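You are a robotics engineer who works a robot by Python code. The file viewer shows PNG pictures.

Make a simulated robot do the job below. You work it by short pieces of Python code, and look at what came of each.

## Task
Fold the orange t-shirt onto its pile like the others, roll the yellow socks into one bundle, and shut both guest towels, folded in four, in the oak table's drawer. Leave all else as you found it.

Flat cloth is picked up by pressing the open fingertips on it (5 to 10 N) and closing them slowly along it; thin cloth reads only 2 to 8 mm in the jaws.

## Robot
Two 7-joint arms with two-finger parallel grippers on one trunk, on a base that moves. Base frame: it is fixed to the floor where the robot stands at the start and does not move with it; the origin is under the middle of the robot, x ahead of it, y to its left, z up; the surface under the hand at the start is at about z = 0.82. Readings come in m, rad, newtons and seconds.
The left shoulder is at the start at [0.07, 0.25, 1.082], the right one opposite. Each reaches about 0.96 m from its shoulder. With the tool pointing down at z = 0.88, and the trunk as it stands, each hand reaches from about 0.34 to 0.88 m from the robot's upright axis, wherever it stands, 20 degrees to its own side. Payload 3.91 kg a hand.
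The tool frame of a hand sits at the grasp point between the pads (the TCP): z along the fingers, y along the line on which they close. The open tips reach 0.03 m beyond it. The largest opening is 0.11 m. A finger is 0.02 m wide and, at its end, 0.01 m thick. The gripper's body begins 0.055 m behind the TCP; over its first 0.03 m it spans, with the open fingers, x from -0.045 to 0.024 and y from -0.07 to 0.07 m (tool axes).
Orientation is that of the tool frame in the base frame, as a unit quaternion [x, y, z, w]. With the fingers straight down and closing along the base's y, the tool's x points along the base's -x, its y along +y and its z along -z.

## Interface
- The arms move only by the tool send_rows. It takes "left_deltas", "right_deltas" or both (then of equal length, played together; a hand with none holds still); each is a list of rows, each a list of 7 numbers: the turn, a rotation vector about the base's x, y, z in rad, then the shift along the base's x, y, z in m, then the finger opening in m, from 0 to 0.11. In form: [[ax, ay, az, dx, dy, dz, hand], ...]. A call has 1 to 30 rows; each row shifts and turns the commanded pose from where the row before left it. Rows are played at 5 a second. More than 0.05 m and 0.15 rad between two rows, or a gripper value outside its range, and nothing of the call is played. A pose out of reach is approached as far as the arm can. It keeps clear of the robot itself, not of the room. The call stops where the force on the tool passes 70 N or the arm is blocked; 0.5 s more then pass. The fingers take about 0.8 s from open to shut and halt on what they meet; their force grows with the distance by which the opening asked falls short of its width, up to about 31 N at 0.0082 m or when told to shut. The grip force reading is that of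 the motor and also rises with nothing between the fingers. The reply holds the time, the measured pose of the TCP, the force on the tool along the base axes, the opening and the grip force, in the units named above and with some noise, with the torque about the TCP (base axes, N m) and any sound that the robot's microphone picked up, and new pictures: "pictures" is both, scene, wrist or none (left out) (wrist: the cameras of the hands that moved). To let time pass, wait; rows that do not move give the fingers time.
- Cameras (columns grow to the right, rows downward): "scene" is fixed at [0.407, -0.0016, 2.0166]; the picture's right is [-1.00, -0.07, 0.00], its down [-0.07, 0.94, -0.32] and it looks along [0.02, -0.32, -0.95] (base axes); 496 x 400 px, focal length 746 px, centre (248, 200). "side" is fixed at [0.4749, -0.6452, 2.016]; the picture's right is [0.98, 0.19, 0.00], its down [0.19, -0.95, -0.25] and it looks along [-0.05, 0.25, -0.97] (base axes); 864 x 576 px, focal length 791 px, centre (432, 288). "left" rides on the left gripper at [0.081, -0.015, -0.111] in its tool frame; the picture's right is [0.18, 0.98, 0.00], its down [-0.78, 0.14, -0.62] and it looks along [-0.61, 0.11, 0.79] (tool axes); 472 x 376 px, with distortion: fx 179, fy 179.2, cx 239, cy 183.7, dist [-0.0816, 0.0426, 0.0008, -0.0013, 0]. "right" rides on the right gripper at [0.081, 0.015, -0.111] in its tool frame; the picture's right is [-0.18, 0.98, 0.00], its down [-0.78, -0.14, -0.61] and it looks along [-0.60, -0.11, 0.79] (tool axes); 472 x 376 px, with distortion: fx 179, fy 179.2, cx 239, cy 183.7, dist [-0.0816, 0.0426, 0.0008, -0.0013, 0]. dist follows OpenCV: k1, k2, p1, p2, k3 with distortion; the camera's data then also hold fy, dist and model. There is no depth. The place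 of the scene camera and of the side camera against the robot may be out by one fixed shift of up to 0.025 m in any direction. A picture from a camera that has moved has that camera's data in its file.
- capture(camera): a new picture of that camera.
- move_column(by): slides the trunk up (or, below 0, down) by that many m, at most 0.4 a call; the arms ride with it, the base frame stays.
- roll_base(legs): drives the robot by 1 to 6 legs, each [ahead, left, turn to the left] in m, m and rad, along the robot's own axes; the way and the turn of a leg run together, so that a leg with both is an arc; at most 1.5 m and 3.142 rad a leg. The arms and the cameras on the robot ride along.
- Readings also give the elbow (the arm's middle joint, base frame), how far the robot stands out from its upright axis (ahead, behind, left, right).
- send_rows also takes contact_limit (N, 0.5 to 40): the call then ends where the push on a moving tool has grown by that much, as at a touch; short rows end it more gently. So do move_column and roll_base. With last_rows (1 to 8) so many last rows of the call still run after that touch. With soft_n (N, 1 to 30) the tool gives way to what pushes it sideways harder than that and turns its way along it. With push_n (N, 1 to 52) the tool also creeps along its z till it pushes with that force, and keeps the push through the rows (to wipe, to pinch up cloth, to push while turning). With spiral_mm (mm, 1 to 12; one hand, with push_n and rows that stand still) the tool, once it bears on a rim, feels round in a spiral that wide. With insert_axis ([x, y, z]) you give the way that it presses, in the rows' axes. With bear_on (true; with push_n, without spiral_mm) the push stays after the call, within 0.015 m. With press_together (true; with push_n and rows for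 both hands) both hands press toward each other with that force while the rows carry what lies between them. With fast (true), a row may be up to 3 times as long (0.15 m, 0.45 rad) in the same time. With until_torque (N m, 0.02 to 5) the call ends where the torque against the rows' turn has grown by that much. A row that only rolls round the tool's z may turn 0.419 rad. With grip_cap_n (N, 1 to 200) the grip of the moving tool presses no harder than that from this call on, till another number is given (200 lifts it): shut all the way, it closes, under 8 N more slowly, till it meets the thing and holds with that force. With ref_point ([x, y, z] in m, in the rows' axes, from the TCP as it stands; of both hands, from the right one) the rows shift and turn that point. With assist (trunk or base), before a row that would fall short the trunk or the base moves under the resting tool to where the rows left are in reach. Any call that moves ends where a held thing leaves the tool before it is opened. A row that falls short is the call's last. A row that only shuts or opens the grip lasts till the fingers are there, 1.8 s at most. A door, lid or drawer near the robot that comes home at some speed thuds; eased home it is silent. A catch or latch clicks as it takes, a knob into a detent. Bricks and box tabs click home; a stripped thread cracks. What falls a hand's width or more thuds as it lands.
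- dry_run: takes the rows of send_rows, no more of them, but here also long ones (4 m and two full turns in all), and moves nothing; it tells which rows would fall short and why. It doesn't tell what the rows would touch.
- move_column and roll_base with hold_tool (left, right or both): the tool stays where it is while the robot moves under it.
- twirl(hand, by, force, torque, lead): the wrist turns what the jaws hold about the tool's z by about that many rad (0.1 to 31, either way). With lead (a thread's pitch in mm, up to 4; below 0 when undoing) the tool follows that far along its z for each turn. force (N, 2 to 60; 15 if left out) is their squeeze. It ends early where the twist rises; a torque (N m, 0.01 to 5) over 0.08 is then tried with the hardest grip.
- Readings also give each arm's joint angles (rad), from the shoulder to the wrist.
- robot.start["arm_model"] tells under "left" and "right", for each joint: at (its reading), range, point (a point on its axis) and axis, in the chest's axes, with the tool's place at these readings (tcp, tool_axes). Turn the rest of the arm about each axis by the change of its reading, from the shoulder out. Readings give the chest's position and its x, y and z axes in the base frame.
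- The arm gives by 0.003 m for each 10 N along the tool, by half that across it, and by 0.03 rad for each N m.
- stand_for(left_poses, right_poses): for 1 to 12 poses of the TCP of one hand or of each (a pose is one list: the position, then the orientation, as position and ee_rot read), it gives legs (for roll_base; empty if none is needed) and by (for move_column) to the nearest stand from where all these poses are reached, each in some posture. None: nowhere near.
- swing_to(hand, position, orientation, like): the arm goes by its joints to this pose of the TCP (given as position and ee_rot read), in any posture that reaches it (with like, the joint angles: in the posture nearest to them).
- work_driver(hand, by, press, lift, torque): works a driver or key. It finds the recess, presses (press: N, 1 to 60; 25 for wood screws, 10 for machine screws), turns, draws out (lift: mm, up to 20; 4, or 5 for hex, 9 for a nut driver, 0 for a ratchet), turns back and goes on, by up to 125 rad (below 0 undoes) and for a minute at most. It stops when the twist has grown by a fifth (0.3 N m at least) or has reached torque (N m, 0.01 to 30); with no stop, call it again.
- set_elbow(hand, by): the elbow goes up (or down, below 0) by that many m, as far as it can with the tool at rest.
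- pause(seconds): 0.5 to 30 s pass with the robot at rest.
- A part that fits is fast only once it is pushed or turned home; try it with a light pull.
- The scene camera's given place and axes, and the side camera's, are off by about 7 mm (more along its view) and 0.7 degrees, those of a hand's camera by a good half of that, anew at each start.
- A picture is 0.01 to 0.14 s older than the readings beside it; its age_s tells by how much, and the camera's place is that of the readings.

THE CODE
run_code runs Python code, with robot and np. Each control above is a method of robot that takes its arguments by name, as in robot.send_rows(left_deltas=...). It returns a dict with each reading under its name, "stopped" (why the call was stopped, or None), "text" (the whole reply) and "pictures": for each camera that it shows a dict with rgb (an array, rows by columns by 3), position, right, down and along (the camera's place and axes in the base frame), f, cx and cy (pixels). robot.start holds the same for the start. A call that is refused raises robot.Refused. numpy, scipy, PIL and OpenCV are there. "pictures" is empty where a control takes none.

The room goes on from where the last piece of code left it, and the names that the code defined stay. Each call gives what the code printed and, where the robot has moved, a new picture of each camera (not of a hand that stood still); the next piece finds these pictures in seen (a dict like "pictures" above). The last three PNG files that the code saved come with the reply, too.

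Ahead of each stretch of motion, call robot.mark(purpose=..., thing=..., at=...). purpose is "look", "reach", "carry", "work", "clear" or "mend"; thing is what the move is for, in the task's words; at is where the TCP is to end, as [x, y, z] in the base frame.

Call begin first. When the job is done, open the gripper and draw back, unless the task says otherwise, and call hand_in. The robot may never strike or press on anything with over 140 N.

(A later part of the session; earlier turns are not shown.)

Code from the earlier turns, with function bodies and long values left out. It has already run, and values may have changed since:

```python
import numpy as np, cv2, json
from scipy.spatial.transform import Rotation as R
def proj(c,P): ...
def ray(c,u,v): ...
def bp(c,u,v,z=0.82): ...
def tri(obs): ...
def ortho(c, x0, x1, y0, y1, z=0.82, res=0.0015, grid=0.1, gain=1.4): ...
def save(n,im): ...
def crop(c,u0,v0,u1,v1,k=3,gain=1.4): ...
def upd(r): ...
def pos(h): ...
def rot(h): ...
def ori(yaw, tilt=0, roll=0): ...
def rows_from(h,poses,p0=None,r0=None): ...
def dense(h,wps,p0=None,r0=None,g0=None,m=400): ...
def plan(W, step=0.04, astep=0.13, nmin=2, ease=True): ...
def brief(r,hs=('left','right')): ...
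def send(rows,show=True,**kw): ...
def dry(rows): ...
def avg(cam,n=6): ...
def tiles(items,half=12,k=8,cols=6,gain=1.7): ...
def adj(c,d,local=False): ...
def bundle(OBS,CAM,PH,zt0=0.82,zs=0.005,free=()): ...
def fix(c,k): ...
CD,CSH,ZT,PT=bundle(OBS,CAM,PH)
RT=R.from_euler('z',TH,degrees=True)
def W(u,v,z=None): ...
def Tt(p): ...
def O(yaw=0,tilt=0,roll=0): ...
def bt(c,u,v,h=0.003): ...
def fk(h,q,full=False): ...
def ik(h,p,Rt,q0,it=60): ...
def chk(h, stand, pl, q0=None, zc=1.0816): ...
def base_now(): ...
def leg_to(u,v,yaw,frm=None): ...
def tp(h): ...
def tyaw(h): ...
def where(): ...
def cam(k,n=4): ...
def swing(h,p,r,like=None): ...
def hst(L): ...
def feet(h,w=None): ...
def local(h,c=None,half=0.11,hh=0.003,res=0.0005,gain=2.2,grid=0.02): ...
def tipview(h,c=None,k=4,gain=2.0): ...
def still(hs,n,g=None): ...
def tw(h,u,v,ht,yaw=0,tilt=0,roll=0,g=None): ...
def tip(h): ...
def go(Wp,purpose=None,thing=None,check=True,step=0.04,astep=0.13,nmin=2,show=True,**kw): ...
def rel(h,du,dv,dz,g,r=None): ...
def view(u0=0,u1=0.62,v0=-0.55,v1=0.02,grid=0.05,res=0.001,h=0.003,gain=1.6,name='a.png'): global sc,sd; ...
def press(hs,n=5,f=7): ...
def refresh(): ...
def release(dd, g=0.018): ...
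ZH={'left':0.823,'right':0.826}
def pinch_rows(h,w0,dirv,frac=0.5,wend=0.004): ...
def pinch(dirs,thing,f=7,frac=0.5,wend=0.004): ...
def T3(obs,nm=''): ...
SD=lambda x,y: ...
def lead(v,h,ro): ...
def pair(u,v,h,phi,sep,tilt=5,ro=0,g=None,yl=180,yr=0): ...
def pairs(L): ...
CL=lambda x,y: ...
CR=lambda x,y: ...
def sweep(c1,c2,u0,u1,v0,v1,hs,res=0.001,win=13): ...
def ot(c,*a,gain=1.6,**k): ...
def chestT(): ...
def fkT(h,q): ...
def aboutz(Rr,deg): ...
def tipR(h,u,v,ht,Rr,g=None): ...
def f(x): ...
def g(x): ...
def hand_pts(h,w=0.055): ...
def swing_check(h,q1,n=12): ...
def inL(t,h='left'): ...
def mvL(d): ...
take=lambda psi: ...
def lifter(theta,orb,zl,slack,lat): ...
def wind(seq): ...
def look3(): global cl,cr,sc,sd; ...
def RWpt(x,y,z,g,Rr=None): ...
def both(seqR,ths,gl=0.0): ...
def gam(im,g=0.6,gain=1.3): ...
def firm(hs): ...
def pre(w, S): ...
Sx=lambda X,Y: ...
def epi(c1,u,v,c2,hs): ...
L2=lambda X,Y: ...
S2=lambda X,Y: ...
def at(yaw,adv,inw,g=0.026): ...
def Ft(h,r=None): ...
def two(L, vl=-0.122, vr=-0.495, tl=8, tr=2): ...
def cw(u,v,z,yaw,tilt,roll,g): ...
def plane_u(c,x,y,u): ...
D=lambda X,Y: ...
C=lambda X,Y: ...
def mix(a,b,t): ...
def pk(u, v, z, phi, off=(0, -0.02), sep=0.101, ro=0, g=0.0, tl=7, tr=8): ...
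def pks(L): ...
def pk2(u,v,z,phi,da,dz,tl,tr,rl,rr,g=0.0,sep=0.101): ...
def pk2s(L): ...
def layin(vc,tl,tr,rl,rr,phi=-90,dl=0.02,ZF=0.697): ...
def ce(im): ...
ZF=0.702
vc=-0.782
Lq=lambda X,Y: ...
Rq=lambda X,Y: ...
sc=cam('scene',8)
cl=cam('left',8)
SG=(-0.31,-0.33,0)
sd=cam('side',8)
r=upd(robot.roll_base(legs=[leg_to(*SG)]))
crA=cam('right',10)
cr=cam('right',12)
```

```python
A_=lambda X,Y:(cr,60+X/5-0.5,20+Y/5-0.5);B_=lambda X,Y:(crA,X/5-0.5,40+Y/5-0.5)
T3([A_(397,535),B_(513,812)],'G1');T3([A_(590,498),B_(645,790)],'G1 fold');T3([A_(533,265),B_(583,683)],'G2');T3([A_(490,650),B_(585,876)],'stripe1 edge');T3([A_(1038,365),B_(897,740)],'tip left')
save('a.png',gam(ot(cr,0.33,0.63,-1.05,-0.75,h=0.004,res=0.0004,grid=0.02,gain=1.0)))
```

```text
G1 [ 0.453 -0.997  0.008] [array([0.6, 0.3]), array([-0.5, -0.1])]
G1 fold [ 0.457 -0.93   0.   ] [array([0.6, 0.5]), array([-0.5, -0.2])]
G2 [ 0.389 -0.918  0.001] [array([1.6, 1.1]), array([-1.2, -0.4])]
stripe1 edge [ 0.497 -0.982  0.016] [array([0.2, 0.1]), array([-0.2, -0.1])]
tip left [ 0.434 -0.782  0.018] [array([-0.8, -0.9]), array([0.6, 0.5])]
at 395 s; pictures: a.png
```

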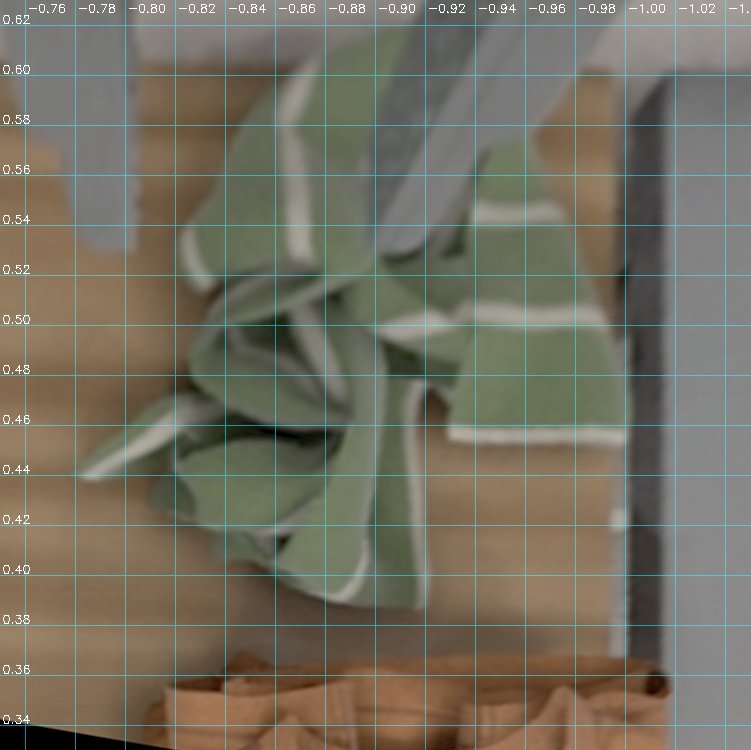

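```python
go({'right':[tw('right',0.425,-0.90,0.115,60,2,0,0.04),tw('right',0.419,-0.915,0.05,90,2,0,0.04)]},'reach','green guest towel')
cr0=cr;cr=cam('right',10)
save('a.png',hst([gam(local('right',cr,half=0.09,res=0.0003,gain=1.0)),gam(crop(cr,130,60,340,220,k=5,gain=1.0))]))
```

```text
t 399.1 stopped: None
  right p [ 0.5445 -0.9222  0.9069] F [0.0, 0.8, -0.4] w 0.0388 g 0.0 q [1.717, 0.822, -1.894, 0.705, 1.843, -1.51, -1.696]
  > right joints allow a turn about the tool's z of: [4.712, -1.222]
at 399 s; pictures: scene, right, side, a.png
```

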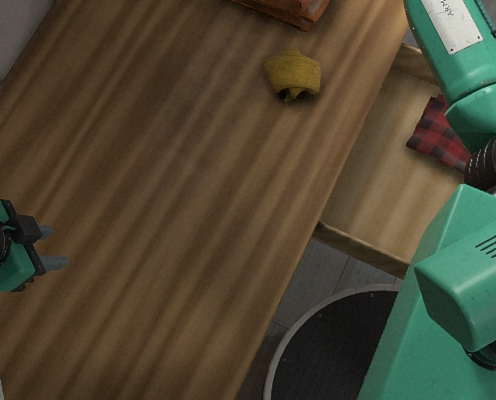

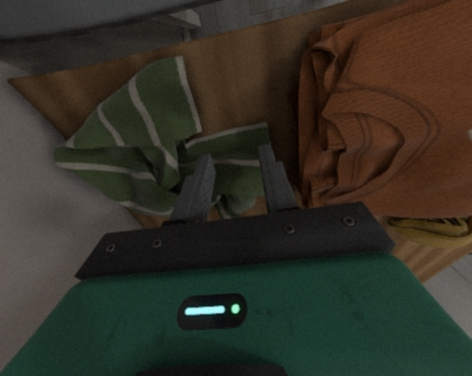

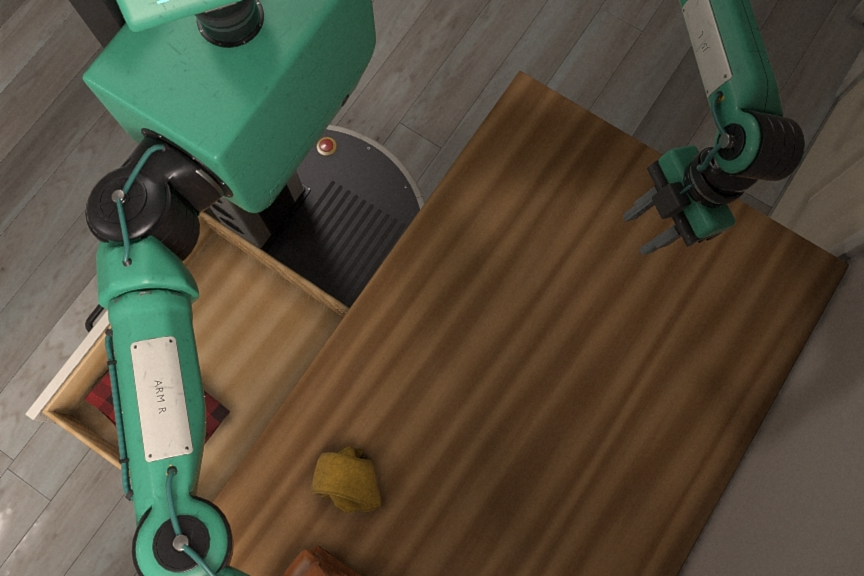

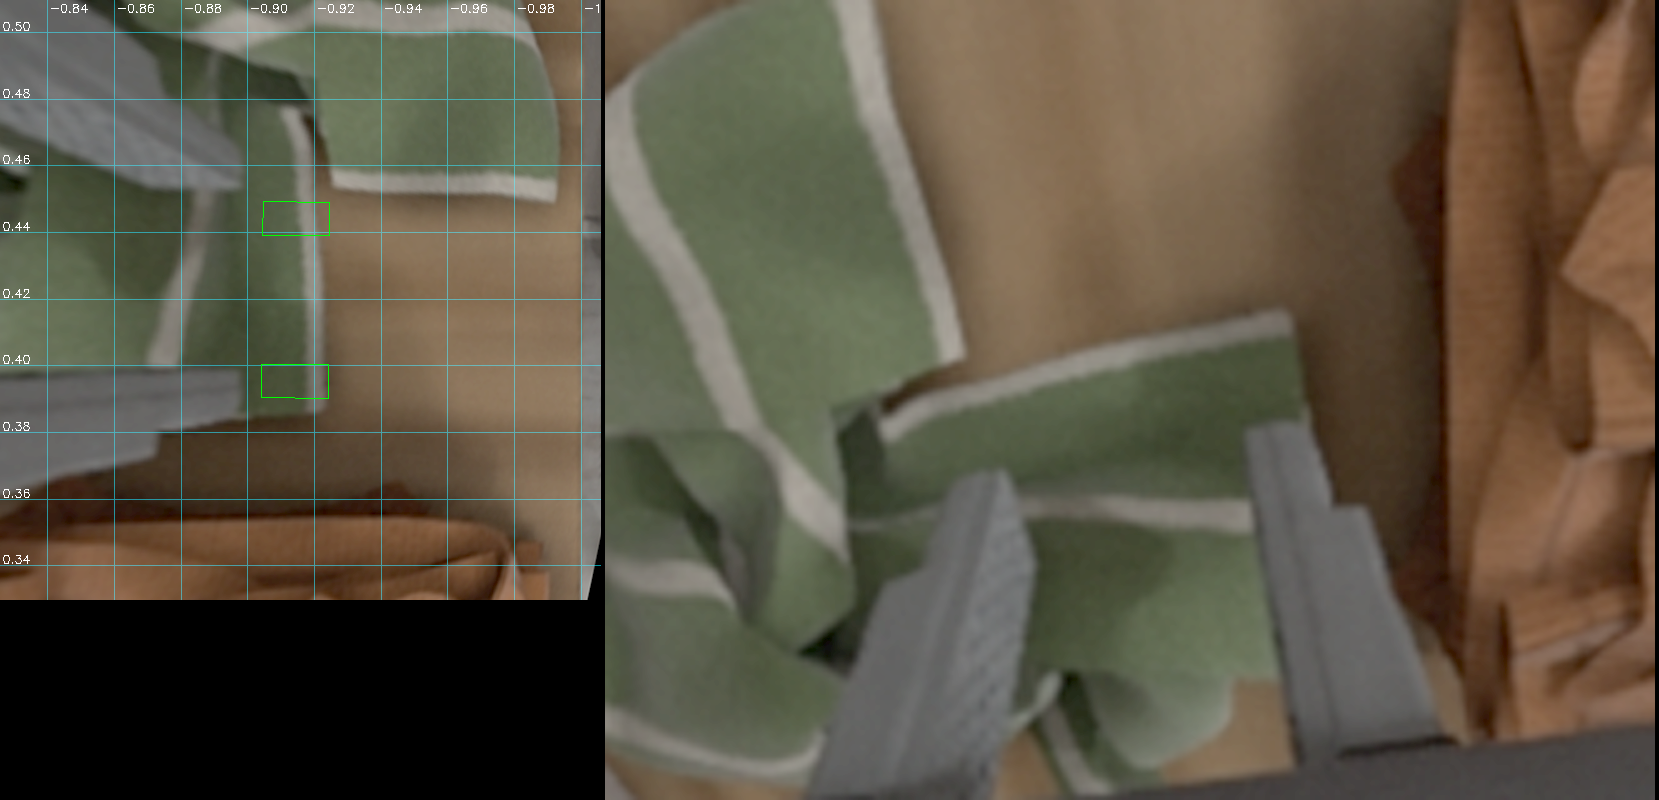

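```python
go({'right':[tw('right',0.418,-0.9115,0.010,90,0,0,0.04)]},'reach','green guest towel',step=0.02,show=False)
pinch({'right':[1,0]},'green guest towel',frac=0.4)
firm(['right'])
cr=cam('right',8);save('a.png',gam(crop(cr,130,60,340,220,k=5,gain=1.0)))
```

```text
press [('right', array([ 0.4174, -0.9111,  0.0019]), [-1.0, -0.8, 6.2])] None
pinch None [('right', array([ 0.4314, -0.9108,  0.002 ]), 0.0046, 8.1, [-1.8, 0.6, 7.0])]
firm [('right', 0.0034, 30.8)]
at 405 s; pictures: scene, right, side, a.png
```

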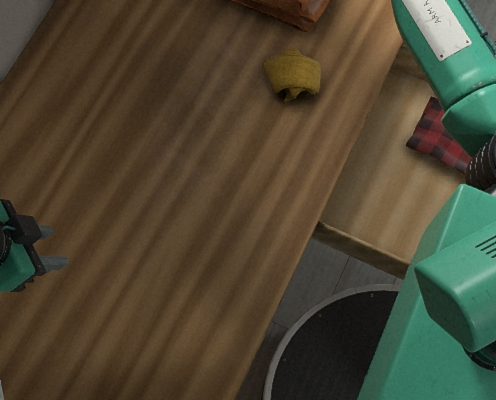

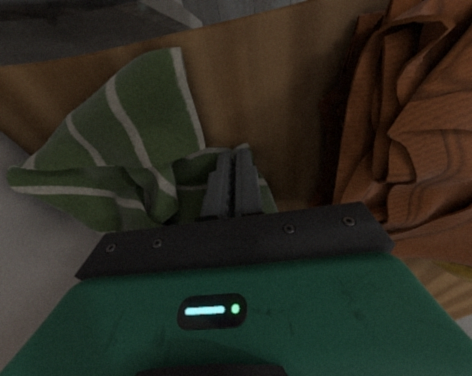

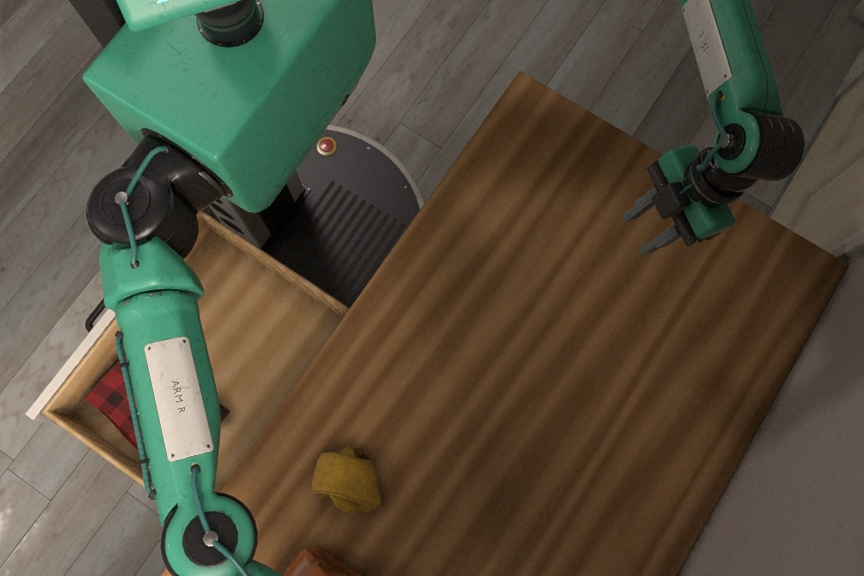

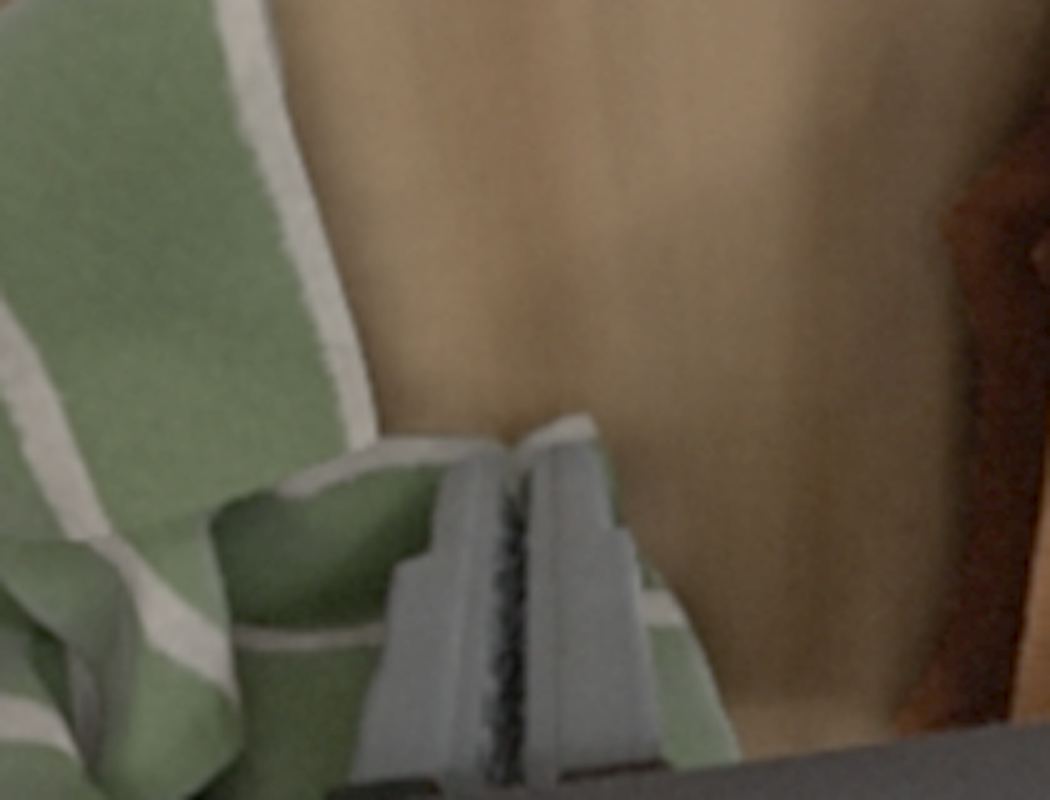

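```python
pl0=(pos('left'),rot('left'),0.04);wl=tw('left',0.30,-0.19,0.21,275,62,0,0.04)
go({'right':[tw('right',0.44,-0.895,0.10,90,0,0,0.0),tw('right',0.445,-0.80,0.27,90,1,-10,0.0),tw('right',0.42,-0.64,0.43,90,2,-16,0.0),tw('right',0.32,-0.45,0.52,90,3,-16,0.0)],
    'left':[mix(pl0,wl,t) for t in (0.15,0.4,0.7,1)]},'carry','green guest towel',step=0.035)
def look_hang():
    global cl,cr,sd,sc
    cl=cam('left',12);cr=cam('right',12);sd=cam('side',8);sc=cam('scene',12)
    save('a.png',hst([gam(crop(cl,185,95,295,225,k=7,gain=1.0))[::-1,::-1],gam(crop(sc,30,0,170,180,k=5,gain=1.0),gain=1.6)]))
    save('b.png',hst([gam(crop(cr,200,40,320,200,k=5,gain=1.0),g=0.9,gain=1.6),gam(crop(sd,520,290,680,450,k=5,gain=1.0))]))
look_hang();print(tip('right'))
```

```text
t 410.5 stopped: None
  right p [ 0.6167 -0.4504  1.3704] F [-0.1, 0.3, -0.6] w 0.0034 g 30.5 q [2.393, 0.326, -1.691, 1.033, 2.018, -1.847, -0.799]
  left p [ 0.7099 -0.1772  1.0459] F [-0.5, 0.3, 0.1] w 0.0391 g 0.0 q [1.593, 0.969, -1.466, 1.735, -0.714, 0.922, 2.169]
  > left joints allow a turn about the tool's z of: [5.411, -1.571]
  > right joints allow a turn about the tool's z of: [4.014, -2.094]
[ 0.3203702  -0.44949611  0.51560124]
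at 416 s; pictures: scene, right, left, side, a.png, b.png
```

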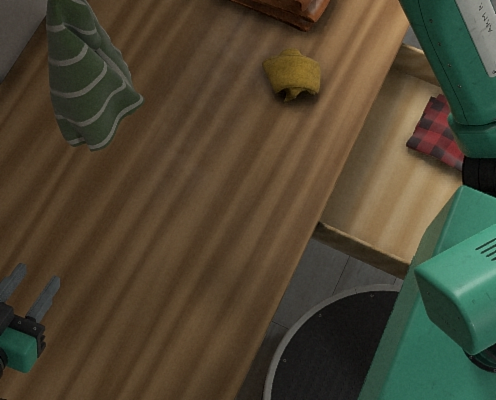

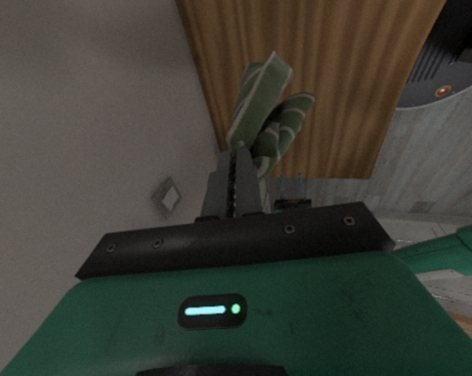

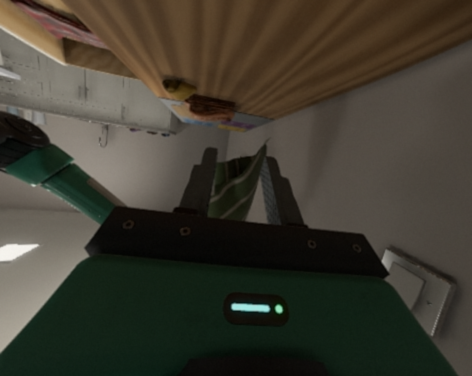

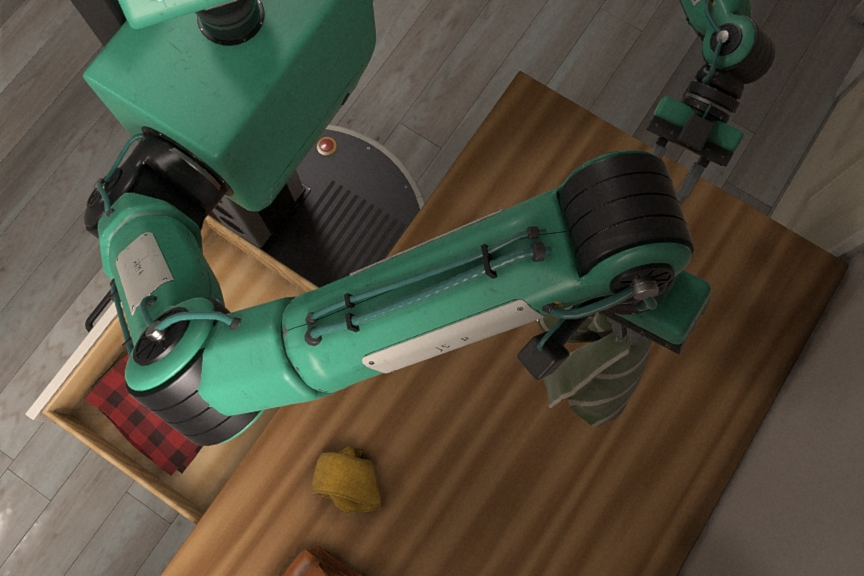

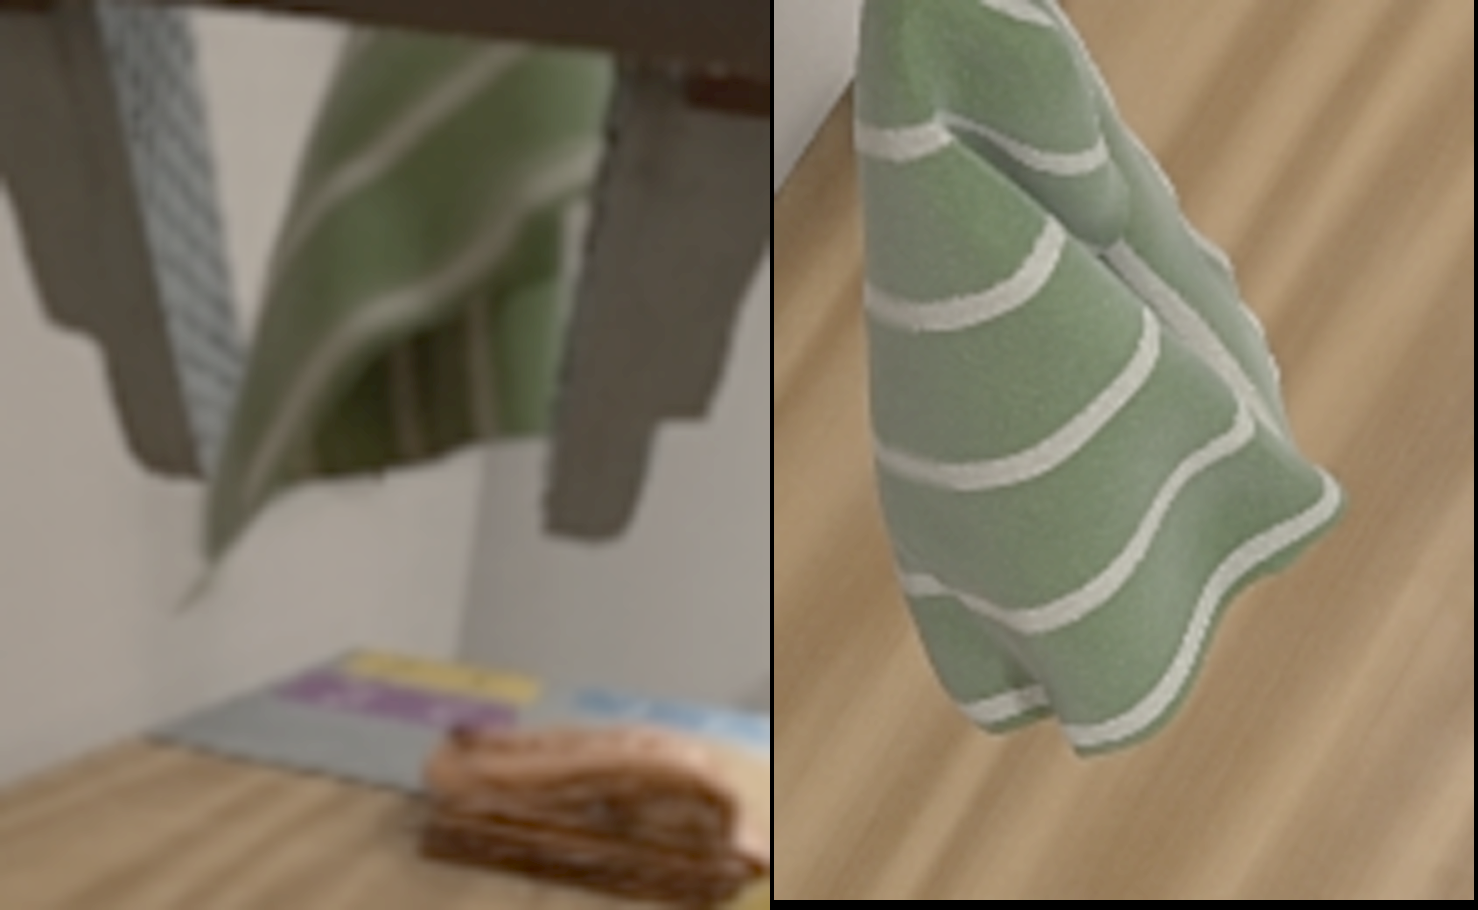

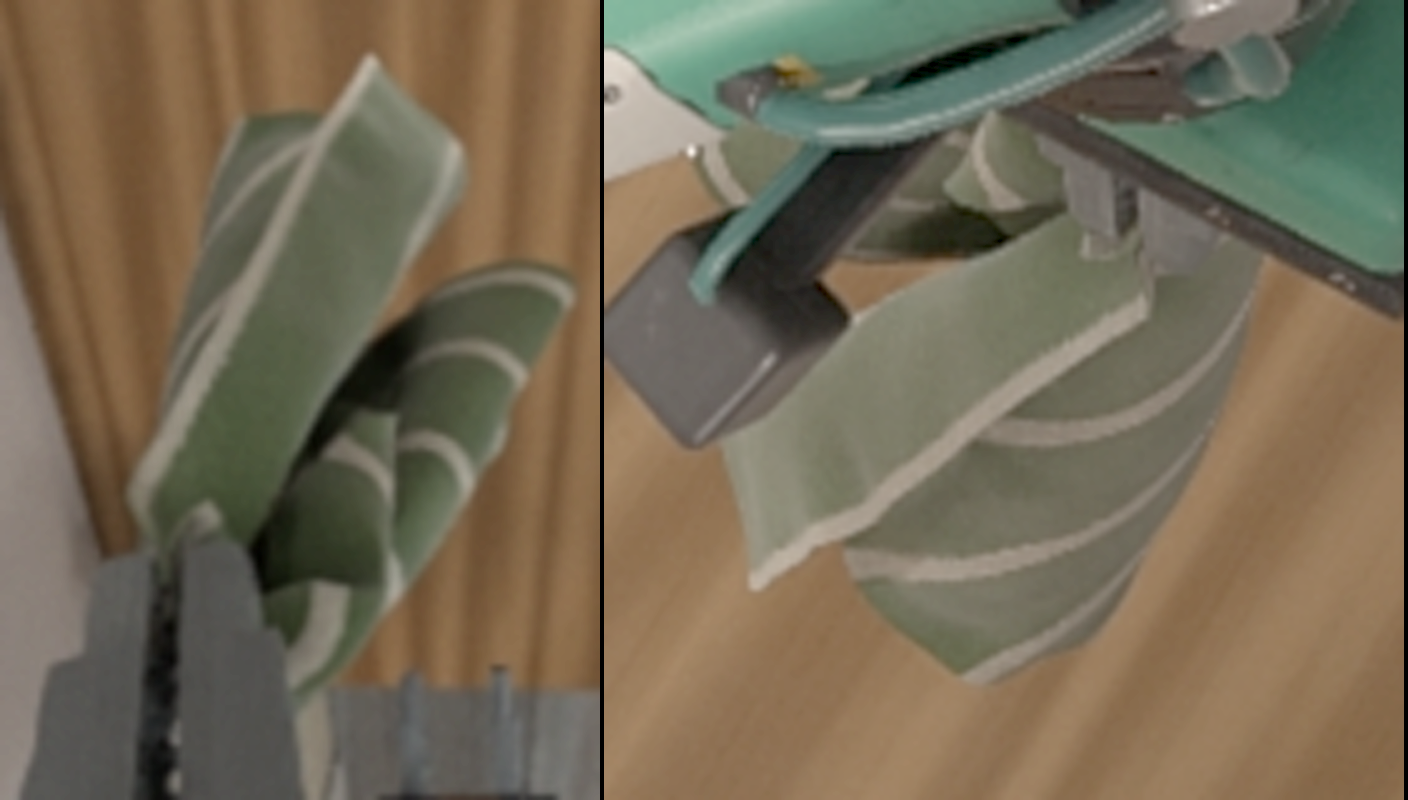

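```python
Rr=lambda X,Y:(cr,200+X/5-0.5,40+Y/5-0.5);Sd=lambda X,Y:(sd,520+(X-604)/5-0.5,290+Y/5-0.5);Sc=lambda X,Y:(sc,30+(X-774)/5-0.5,Y/5-0.5);Ll=lambda X,Y:(cl,185+(770-X)/7-0.5,95+(910-Y)/7-0.5)
T3([Rr(372,53),Sd(753,592)],'G1');T3([Rr(575,292),Sc(1348,500)],'hem at robot side');T3([Rr(243,117),Sd(975,685)],'far corner');T3([Rr(243,117),Ll(178,612)],'far corner b');T3([Sc(1080,758),Ll(355,345)],'front hem')
save('a.png',gam(crop(cr,215,70,325,185,k=11,gain=1.0),g=0.55,gain=1.6))
save('b.png',gam(crop(sd,530,295,630,360,k=12,gain=1.0),g=0.55,gain=1.6))
```

```text
G1 [ 0.321 -0.497  0.208] [array([-0.8,  0.6]), array([-1.4, -0.2])]
hem at robot side [ 0.249 -0.437  0.332] [array([-0.6,  0.4]), array([ 0.8, -0. ])]
far corner [ 0.385 -0.478  0.165] [array([-0.3,  0.6]), array([-1. ,  0.5])]
far corner b [ 0.404 -0.473  0.146] [array([-5.4,  3.1]), array([-5.3, -2.4])]
front hem [ 0.33  -0.368  0.237] [array([-11.5,  -3.2]), array([-7.6, -3.7])]
at 416 s; pictures: a.png, b.png
```

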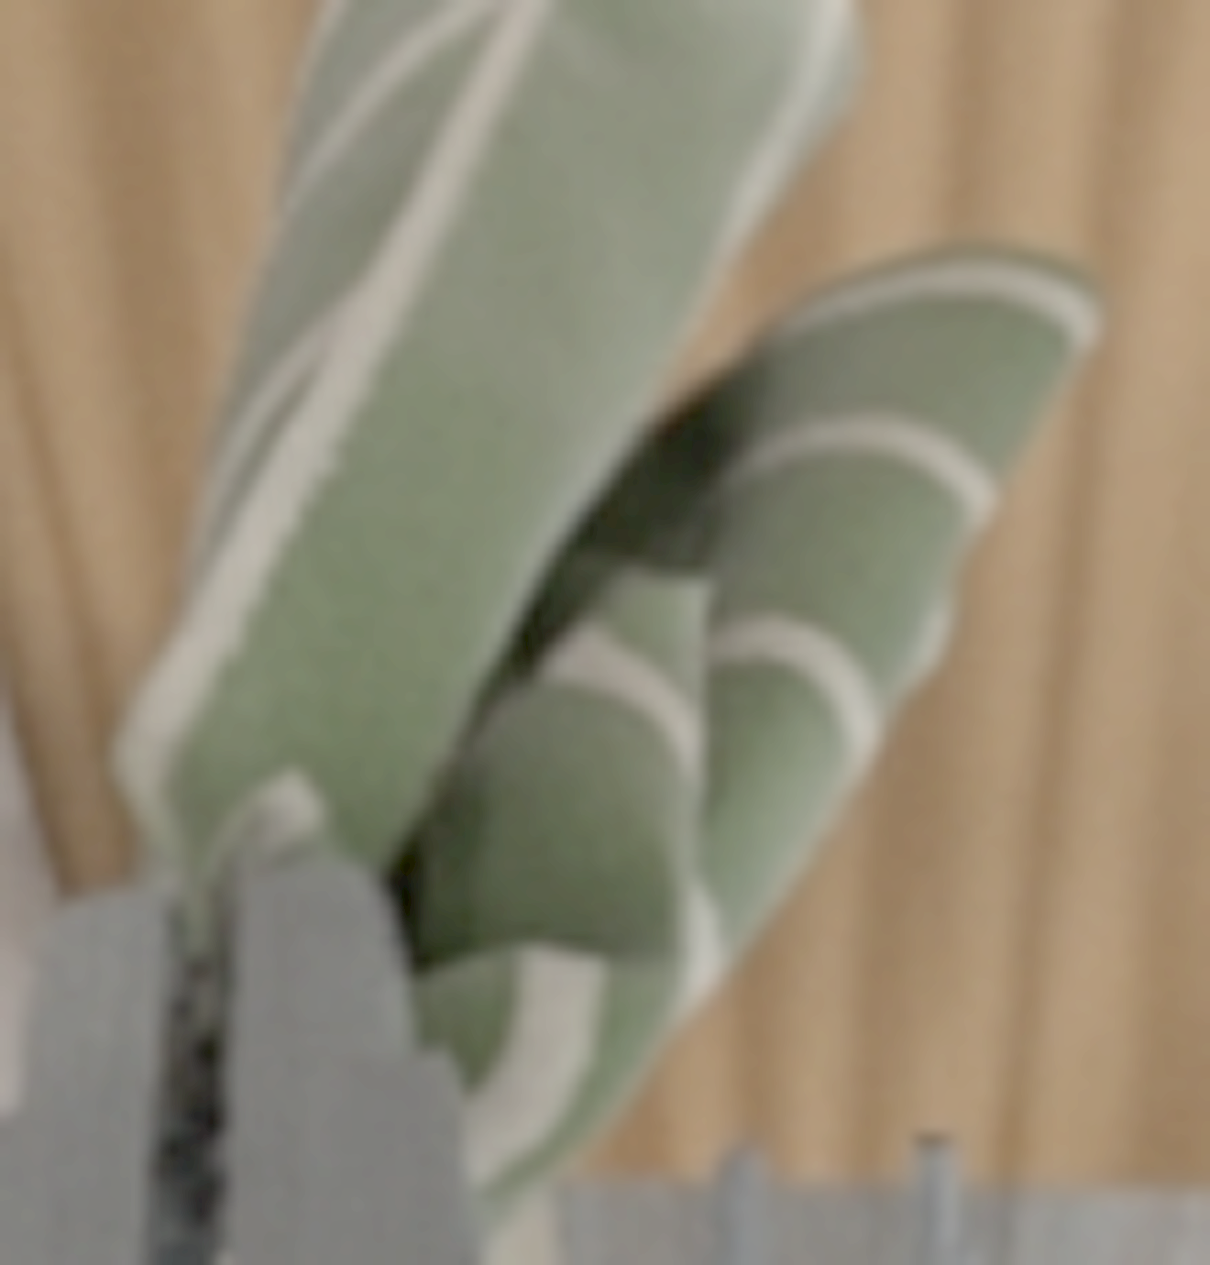

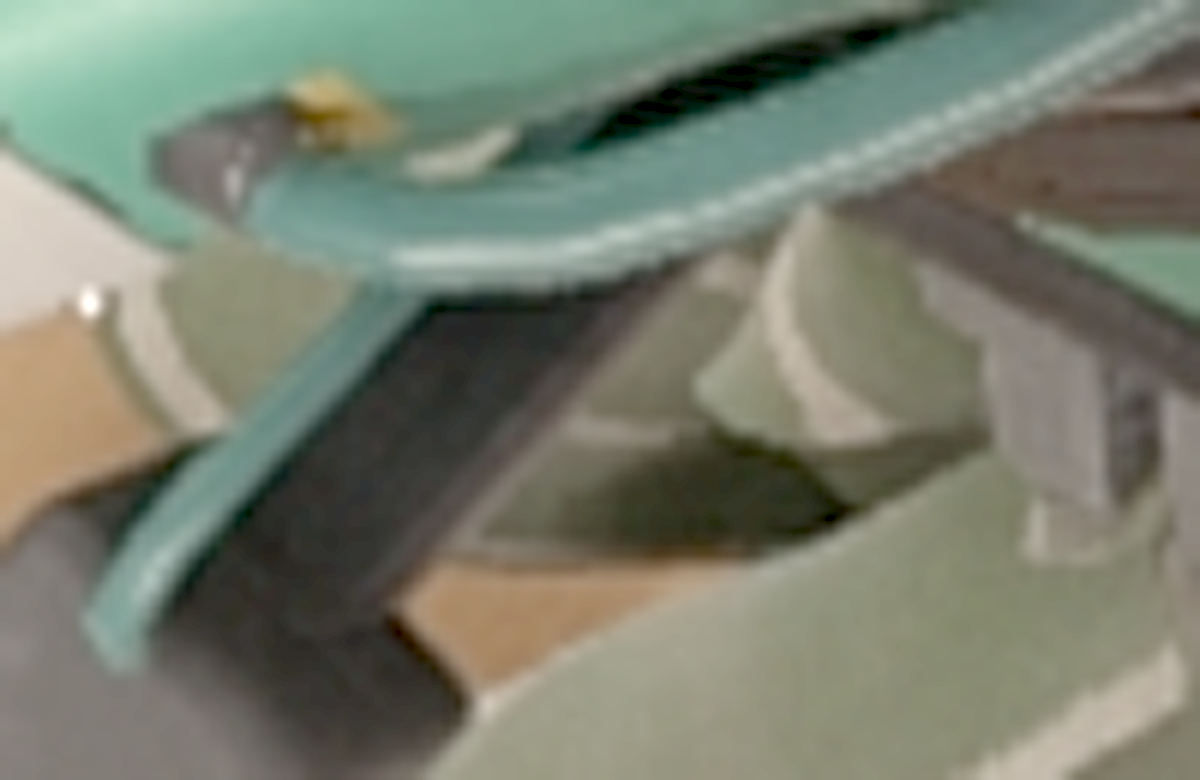

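```python
Rl=R.from_rotvec(RT.apply([0,1,0])*np.radians(-16))
def rw(u,v,h,yaw,lean=16):
    r=R.from_rotvec(RT.apply([0,1,0])*np.radians(-lean))*O(yaw,0,0);return (W(u,v,ZH['right']+h)-r.apply([0,0,0.03]),r,0.0)
print(RT.inv().apply(rw(0.3,-0.45,0.52,200)[1].apply([0,0,1])))
go({'right':[rw(0.31,-0.45,0.52,145),rw(0.29,-0.45,0.52,200)],'left':[tw('left',0.32,-0.25,0.215,266,80,0,0.038),tw('left',0.345,-0.325,0.215,256,92,0,0.034)]},'reach','green guest towel',step=0.03,astep=0.11)
def look2():
    global cl,cr,sd,sc
    cl=cam('left',12);cr=cam('right',12);sd=cam('side',8);sc=cam('scene',12)
    save('a.png',hst([gam(crop(cl,140,50,340,220,k=5,gain=1.0),g=0.5,gain=1.4)[::-1,::-1],gam(crop(sc,30,20,180,210,k=5,gain=1.0),gain=1.6)]))
    save('b.png',hst([gam(crop(cr,160,40,320,200,k=5,gain=1.0),g=0.9,gain=1.6),gam(crop(sd,520,270,680,430,k=5,gain=1.0))]))
look2()
```

```text
[ 0.27563736 -0.         -0.9612617 ]
t 420.8 stopped: None
  right p [ 0.5888 -0.4382  1.3752] F [0.1, 0.3, -0.8] w 0.0034 g 31.0 q [2.379, 0.353, -1.581, 1.119, 1.955, -1.932, -2.648]
  left p [ 0.7111 -0.3207  1.037 ] F [-0.2, 0.4, 0.7] w 0.0334 g 0.1 q [1.286, 0.527, -1.213, 1.299, -0.323, 1.119, 1.698]
  > left joints allow a turn about the tool's z of: [5.061, -1.92]
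  > right joints allow a turn about the tool's z of: [5.934, -0.349]
at 422 s; pictures: scene, right, left, side, a.png, b.png
```

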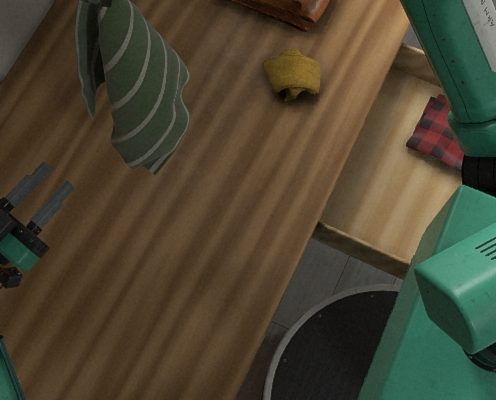

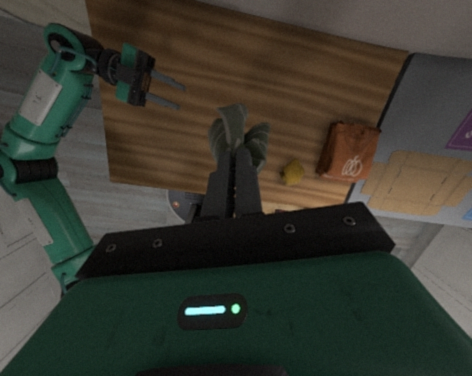

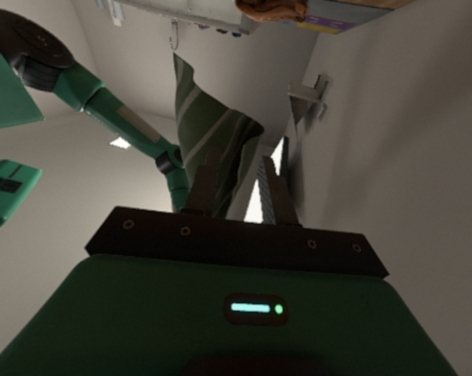

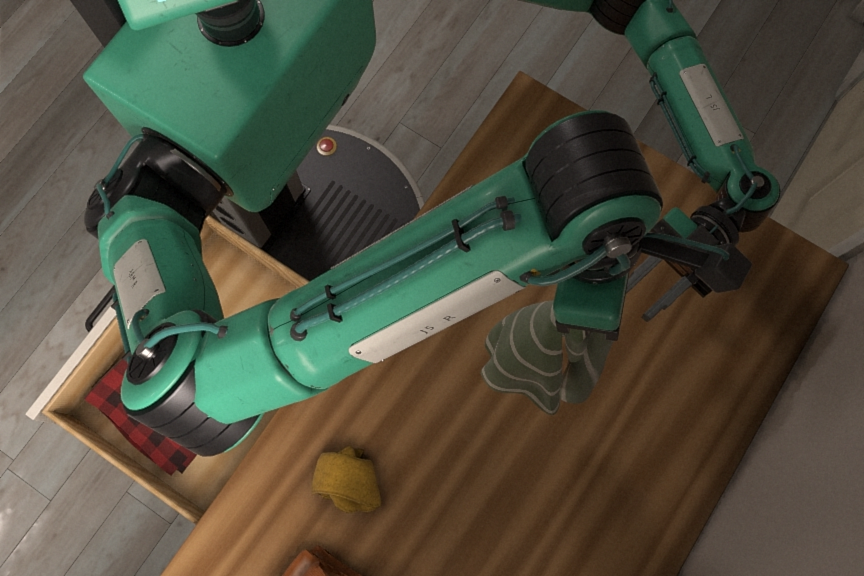

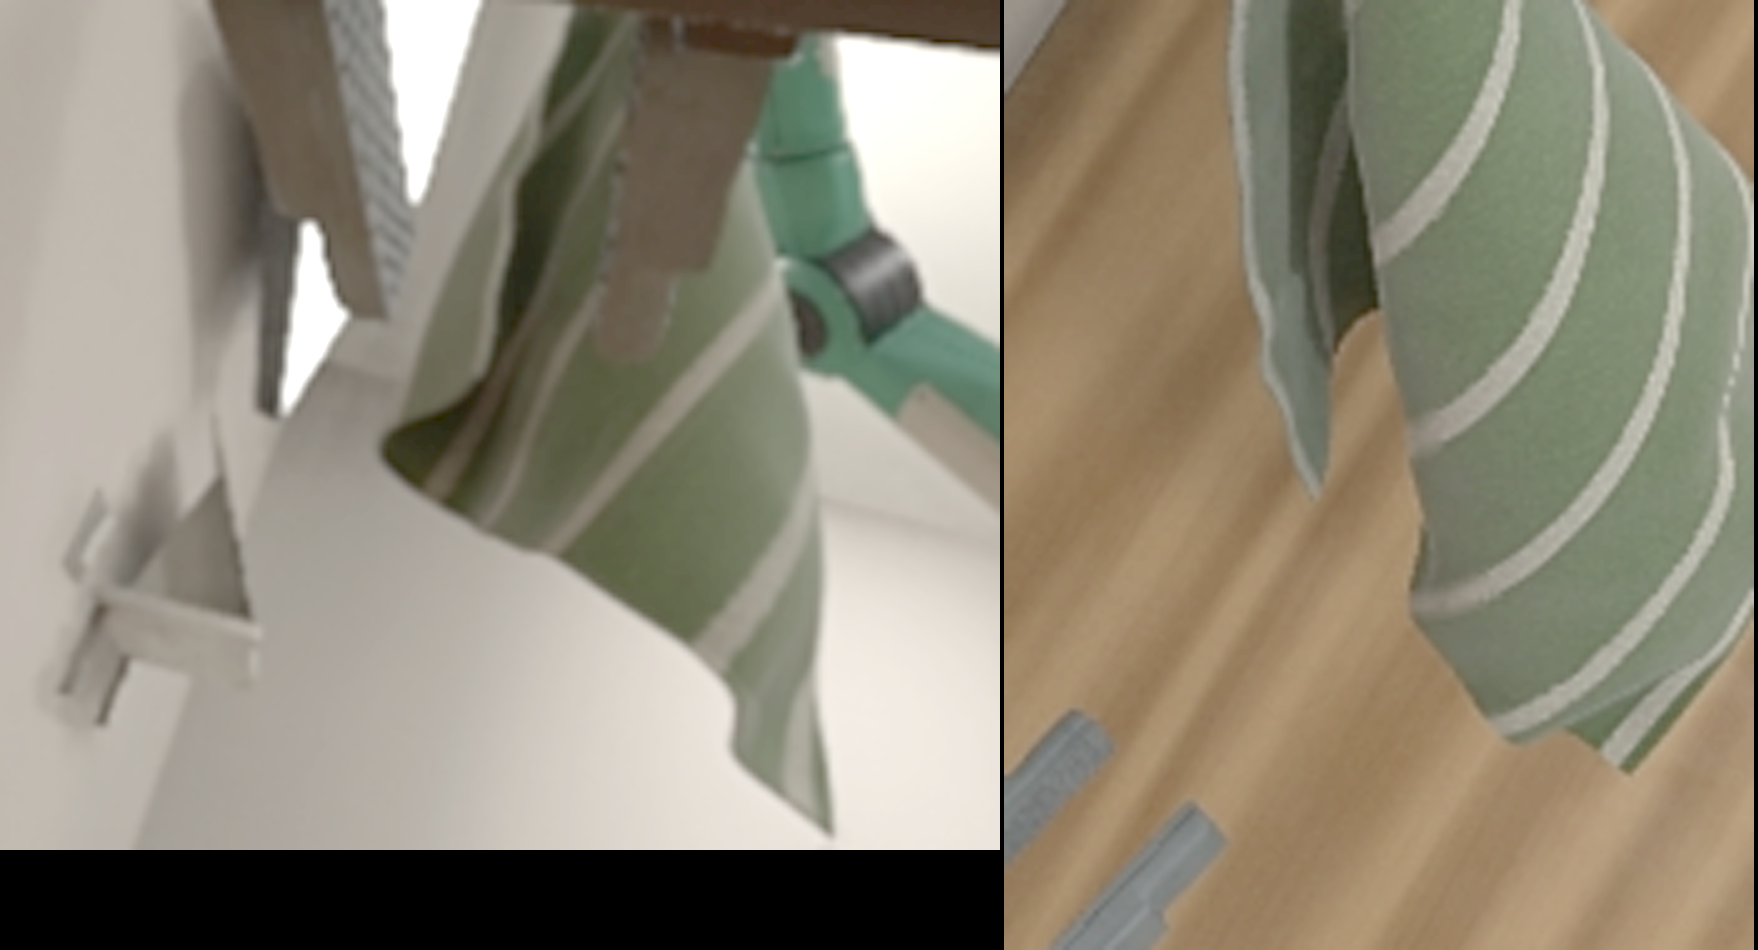

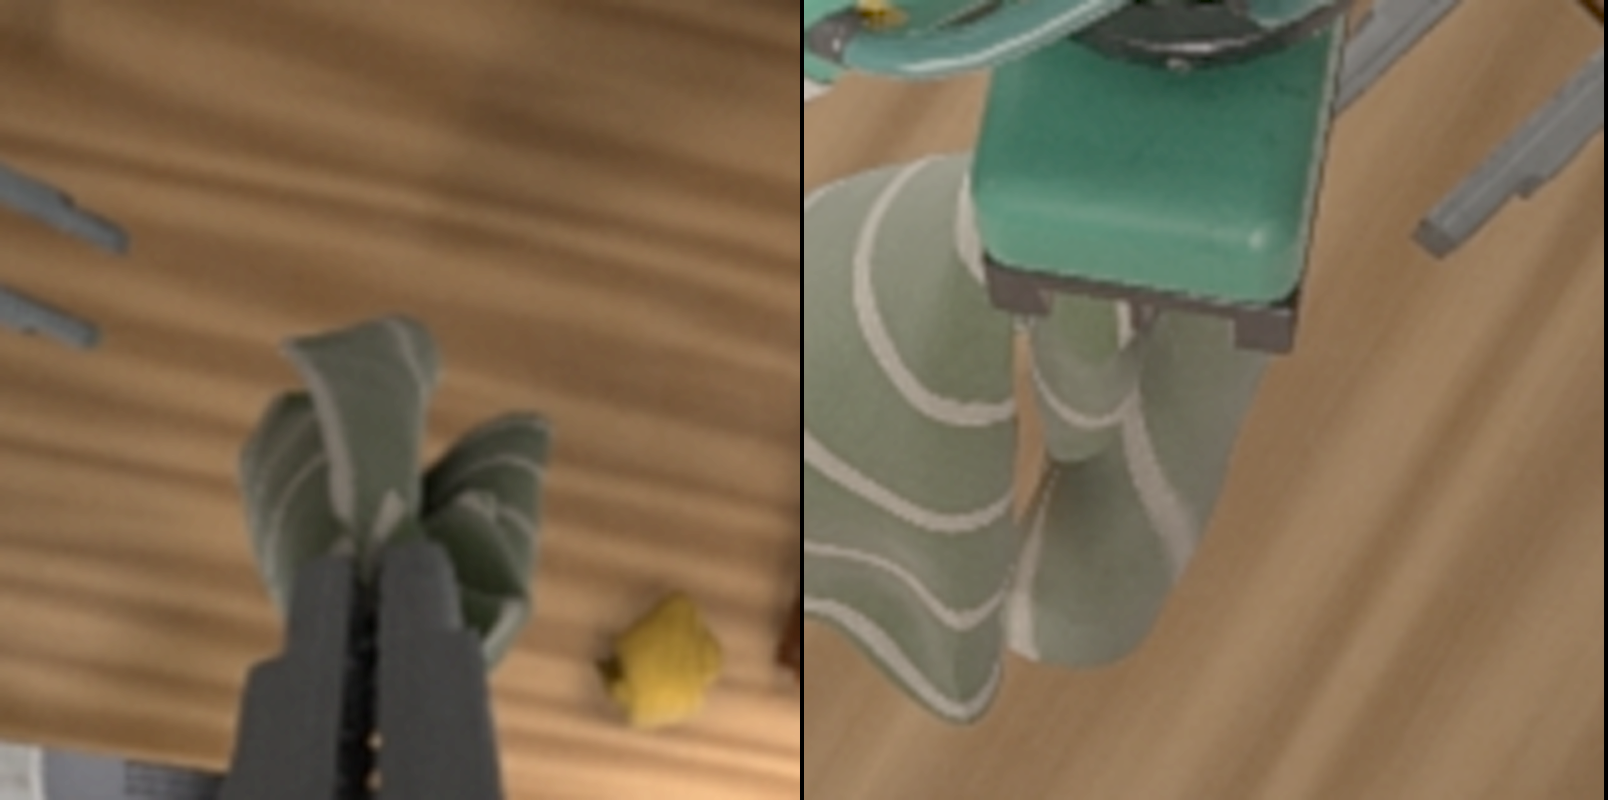

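```python
Rr=lambda X,Y:(cr,160+X/5-0.5,40+Y/5-0.5);Sc=lambda X,Y:(sc,30+(X-1004)/5-0.5,20+Y/5-0.5);Ll=lambda X,Y:(cl,140+(1000-X)/5-0.5,50+(850-Y)/5-0.5);Sd=lambda X,Y:(sd,520+(X-804)/5-0.5,270+Y/5-0.5)
G=T3([Rr(280,347),Sc(1316,500),Ll(487,378)],'G1');T3([Rr(280,347),Sc(1316,500)],'G1');T3([Sc(1316,500),Ll(487,378)],'G1')
T3([Rr(400,316),Ll(385,440)],'stripe 2 at hem');T3([Sc(1630,773),Ll(833,835)],'lowest');T3([Sc(1412,610),Ll(545,555)],'bulk front')
T3([Sc(1265,375),Ll(495,290)],'edge up');T3([Sc(1265,375),Rr(320,375)],'edge up')
```

```text
G1 [ 0.331 -0.41   0.242] [array([ 1.1, -1.4]), array([1.1, 1.7]), array([-1.1,  0.9])]
G1 [ 0.328 -0.409  0.254] [array([-0.2, -0.3]), array([ 0.6, -0.1])]
G1 [ 0.333 -0.412  0.241] [array([0.6, 0.3]), array([0.5, 0.4])]
stripe 2 at hem [ 0.351 -0.459  0.234] [array([ 0.1, -0.8]), array([-1.1, -0.4])]
lowest [ 0.239 -0.402  0.151] [array([0.9, 1.3]), array([2.1, 1.2])]
bulk front [ 0.309 -0.408  0.196] [array([0.1, 0. ]), array([0.1, 0. ])]
edge up [ 0.34  -0.426  0.282] [array([5.2, 2.4]), array([3.8, 2.9])]
edge up [ 0.327 -0.422  0.316] [array([ 7.4, -2.9]), array([-3.8, -4.4])]
at 422 s; pictures: none, as the robot has not moved
```

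```python
d=np.array([np.cos(np.radians(280)),np.sin(np.radians(280))]);c0=np.array([0.334,-0.411])
go({'left':[tw('left',*(c0-0.035*d),0.247,276,93,0,0.028),tw('left',*(c0-0.005*d),0.251,280,93,0,0.027),tw('left',*(c0+0.021*d),0.251,280,93,0,0.027)]},'reach','green guest towel',step=0.018,astep=0.1)
cl=cam('left',10);sc=cam('scene',8);cr=cam('right',8)
save('a.png',hst([gam(crop(cl,180,100,310,220,k=5,gain=1.0),g=0.5,gain=1.4)[::-1,::-1],gam(crop(sc,30,60,140,180,k=5,gain=1.0),gain=1.6),gam(crop(cr,170,70,270,170,k=6,gain=1.0),gain=1.6)]))
```

```text
t 424.4 stopped: None
  left p [ 0.6534 -0.4127  1.0718] F [-0.4, 0.3, 0.6] w 0.0274 g 0.0 q [1.365, 0.506, -1.339, 1.646, -0.44, 0.307, 1.866]
  > left joints allow a turn about the tool's z of: [5.411, -2.443]
at 424 s; pictures: scene, left, side, a.png
```

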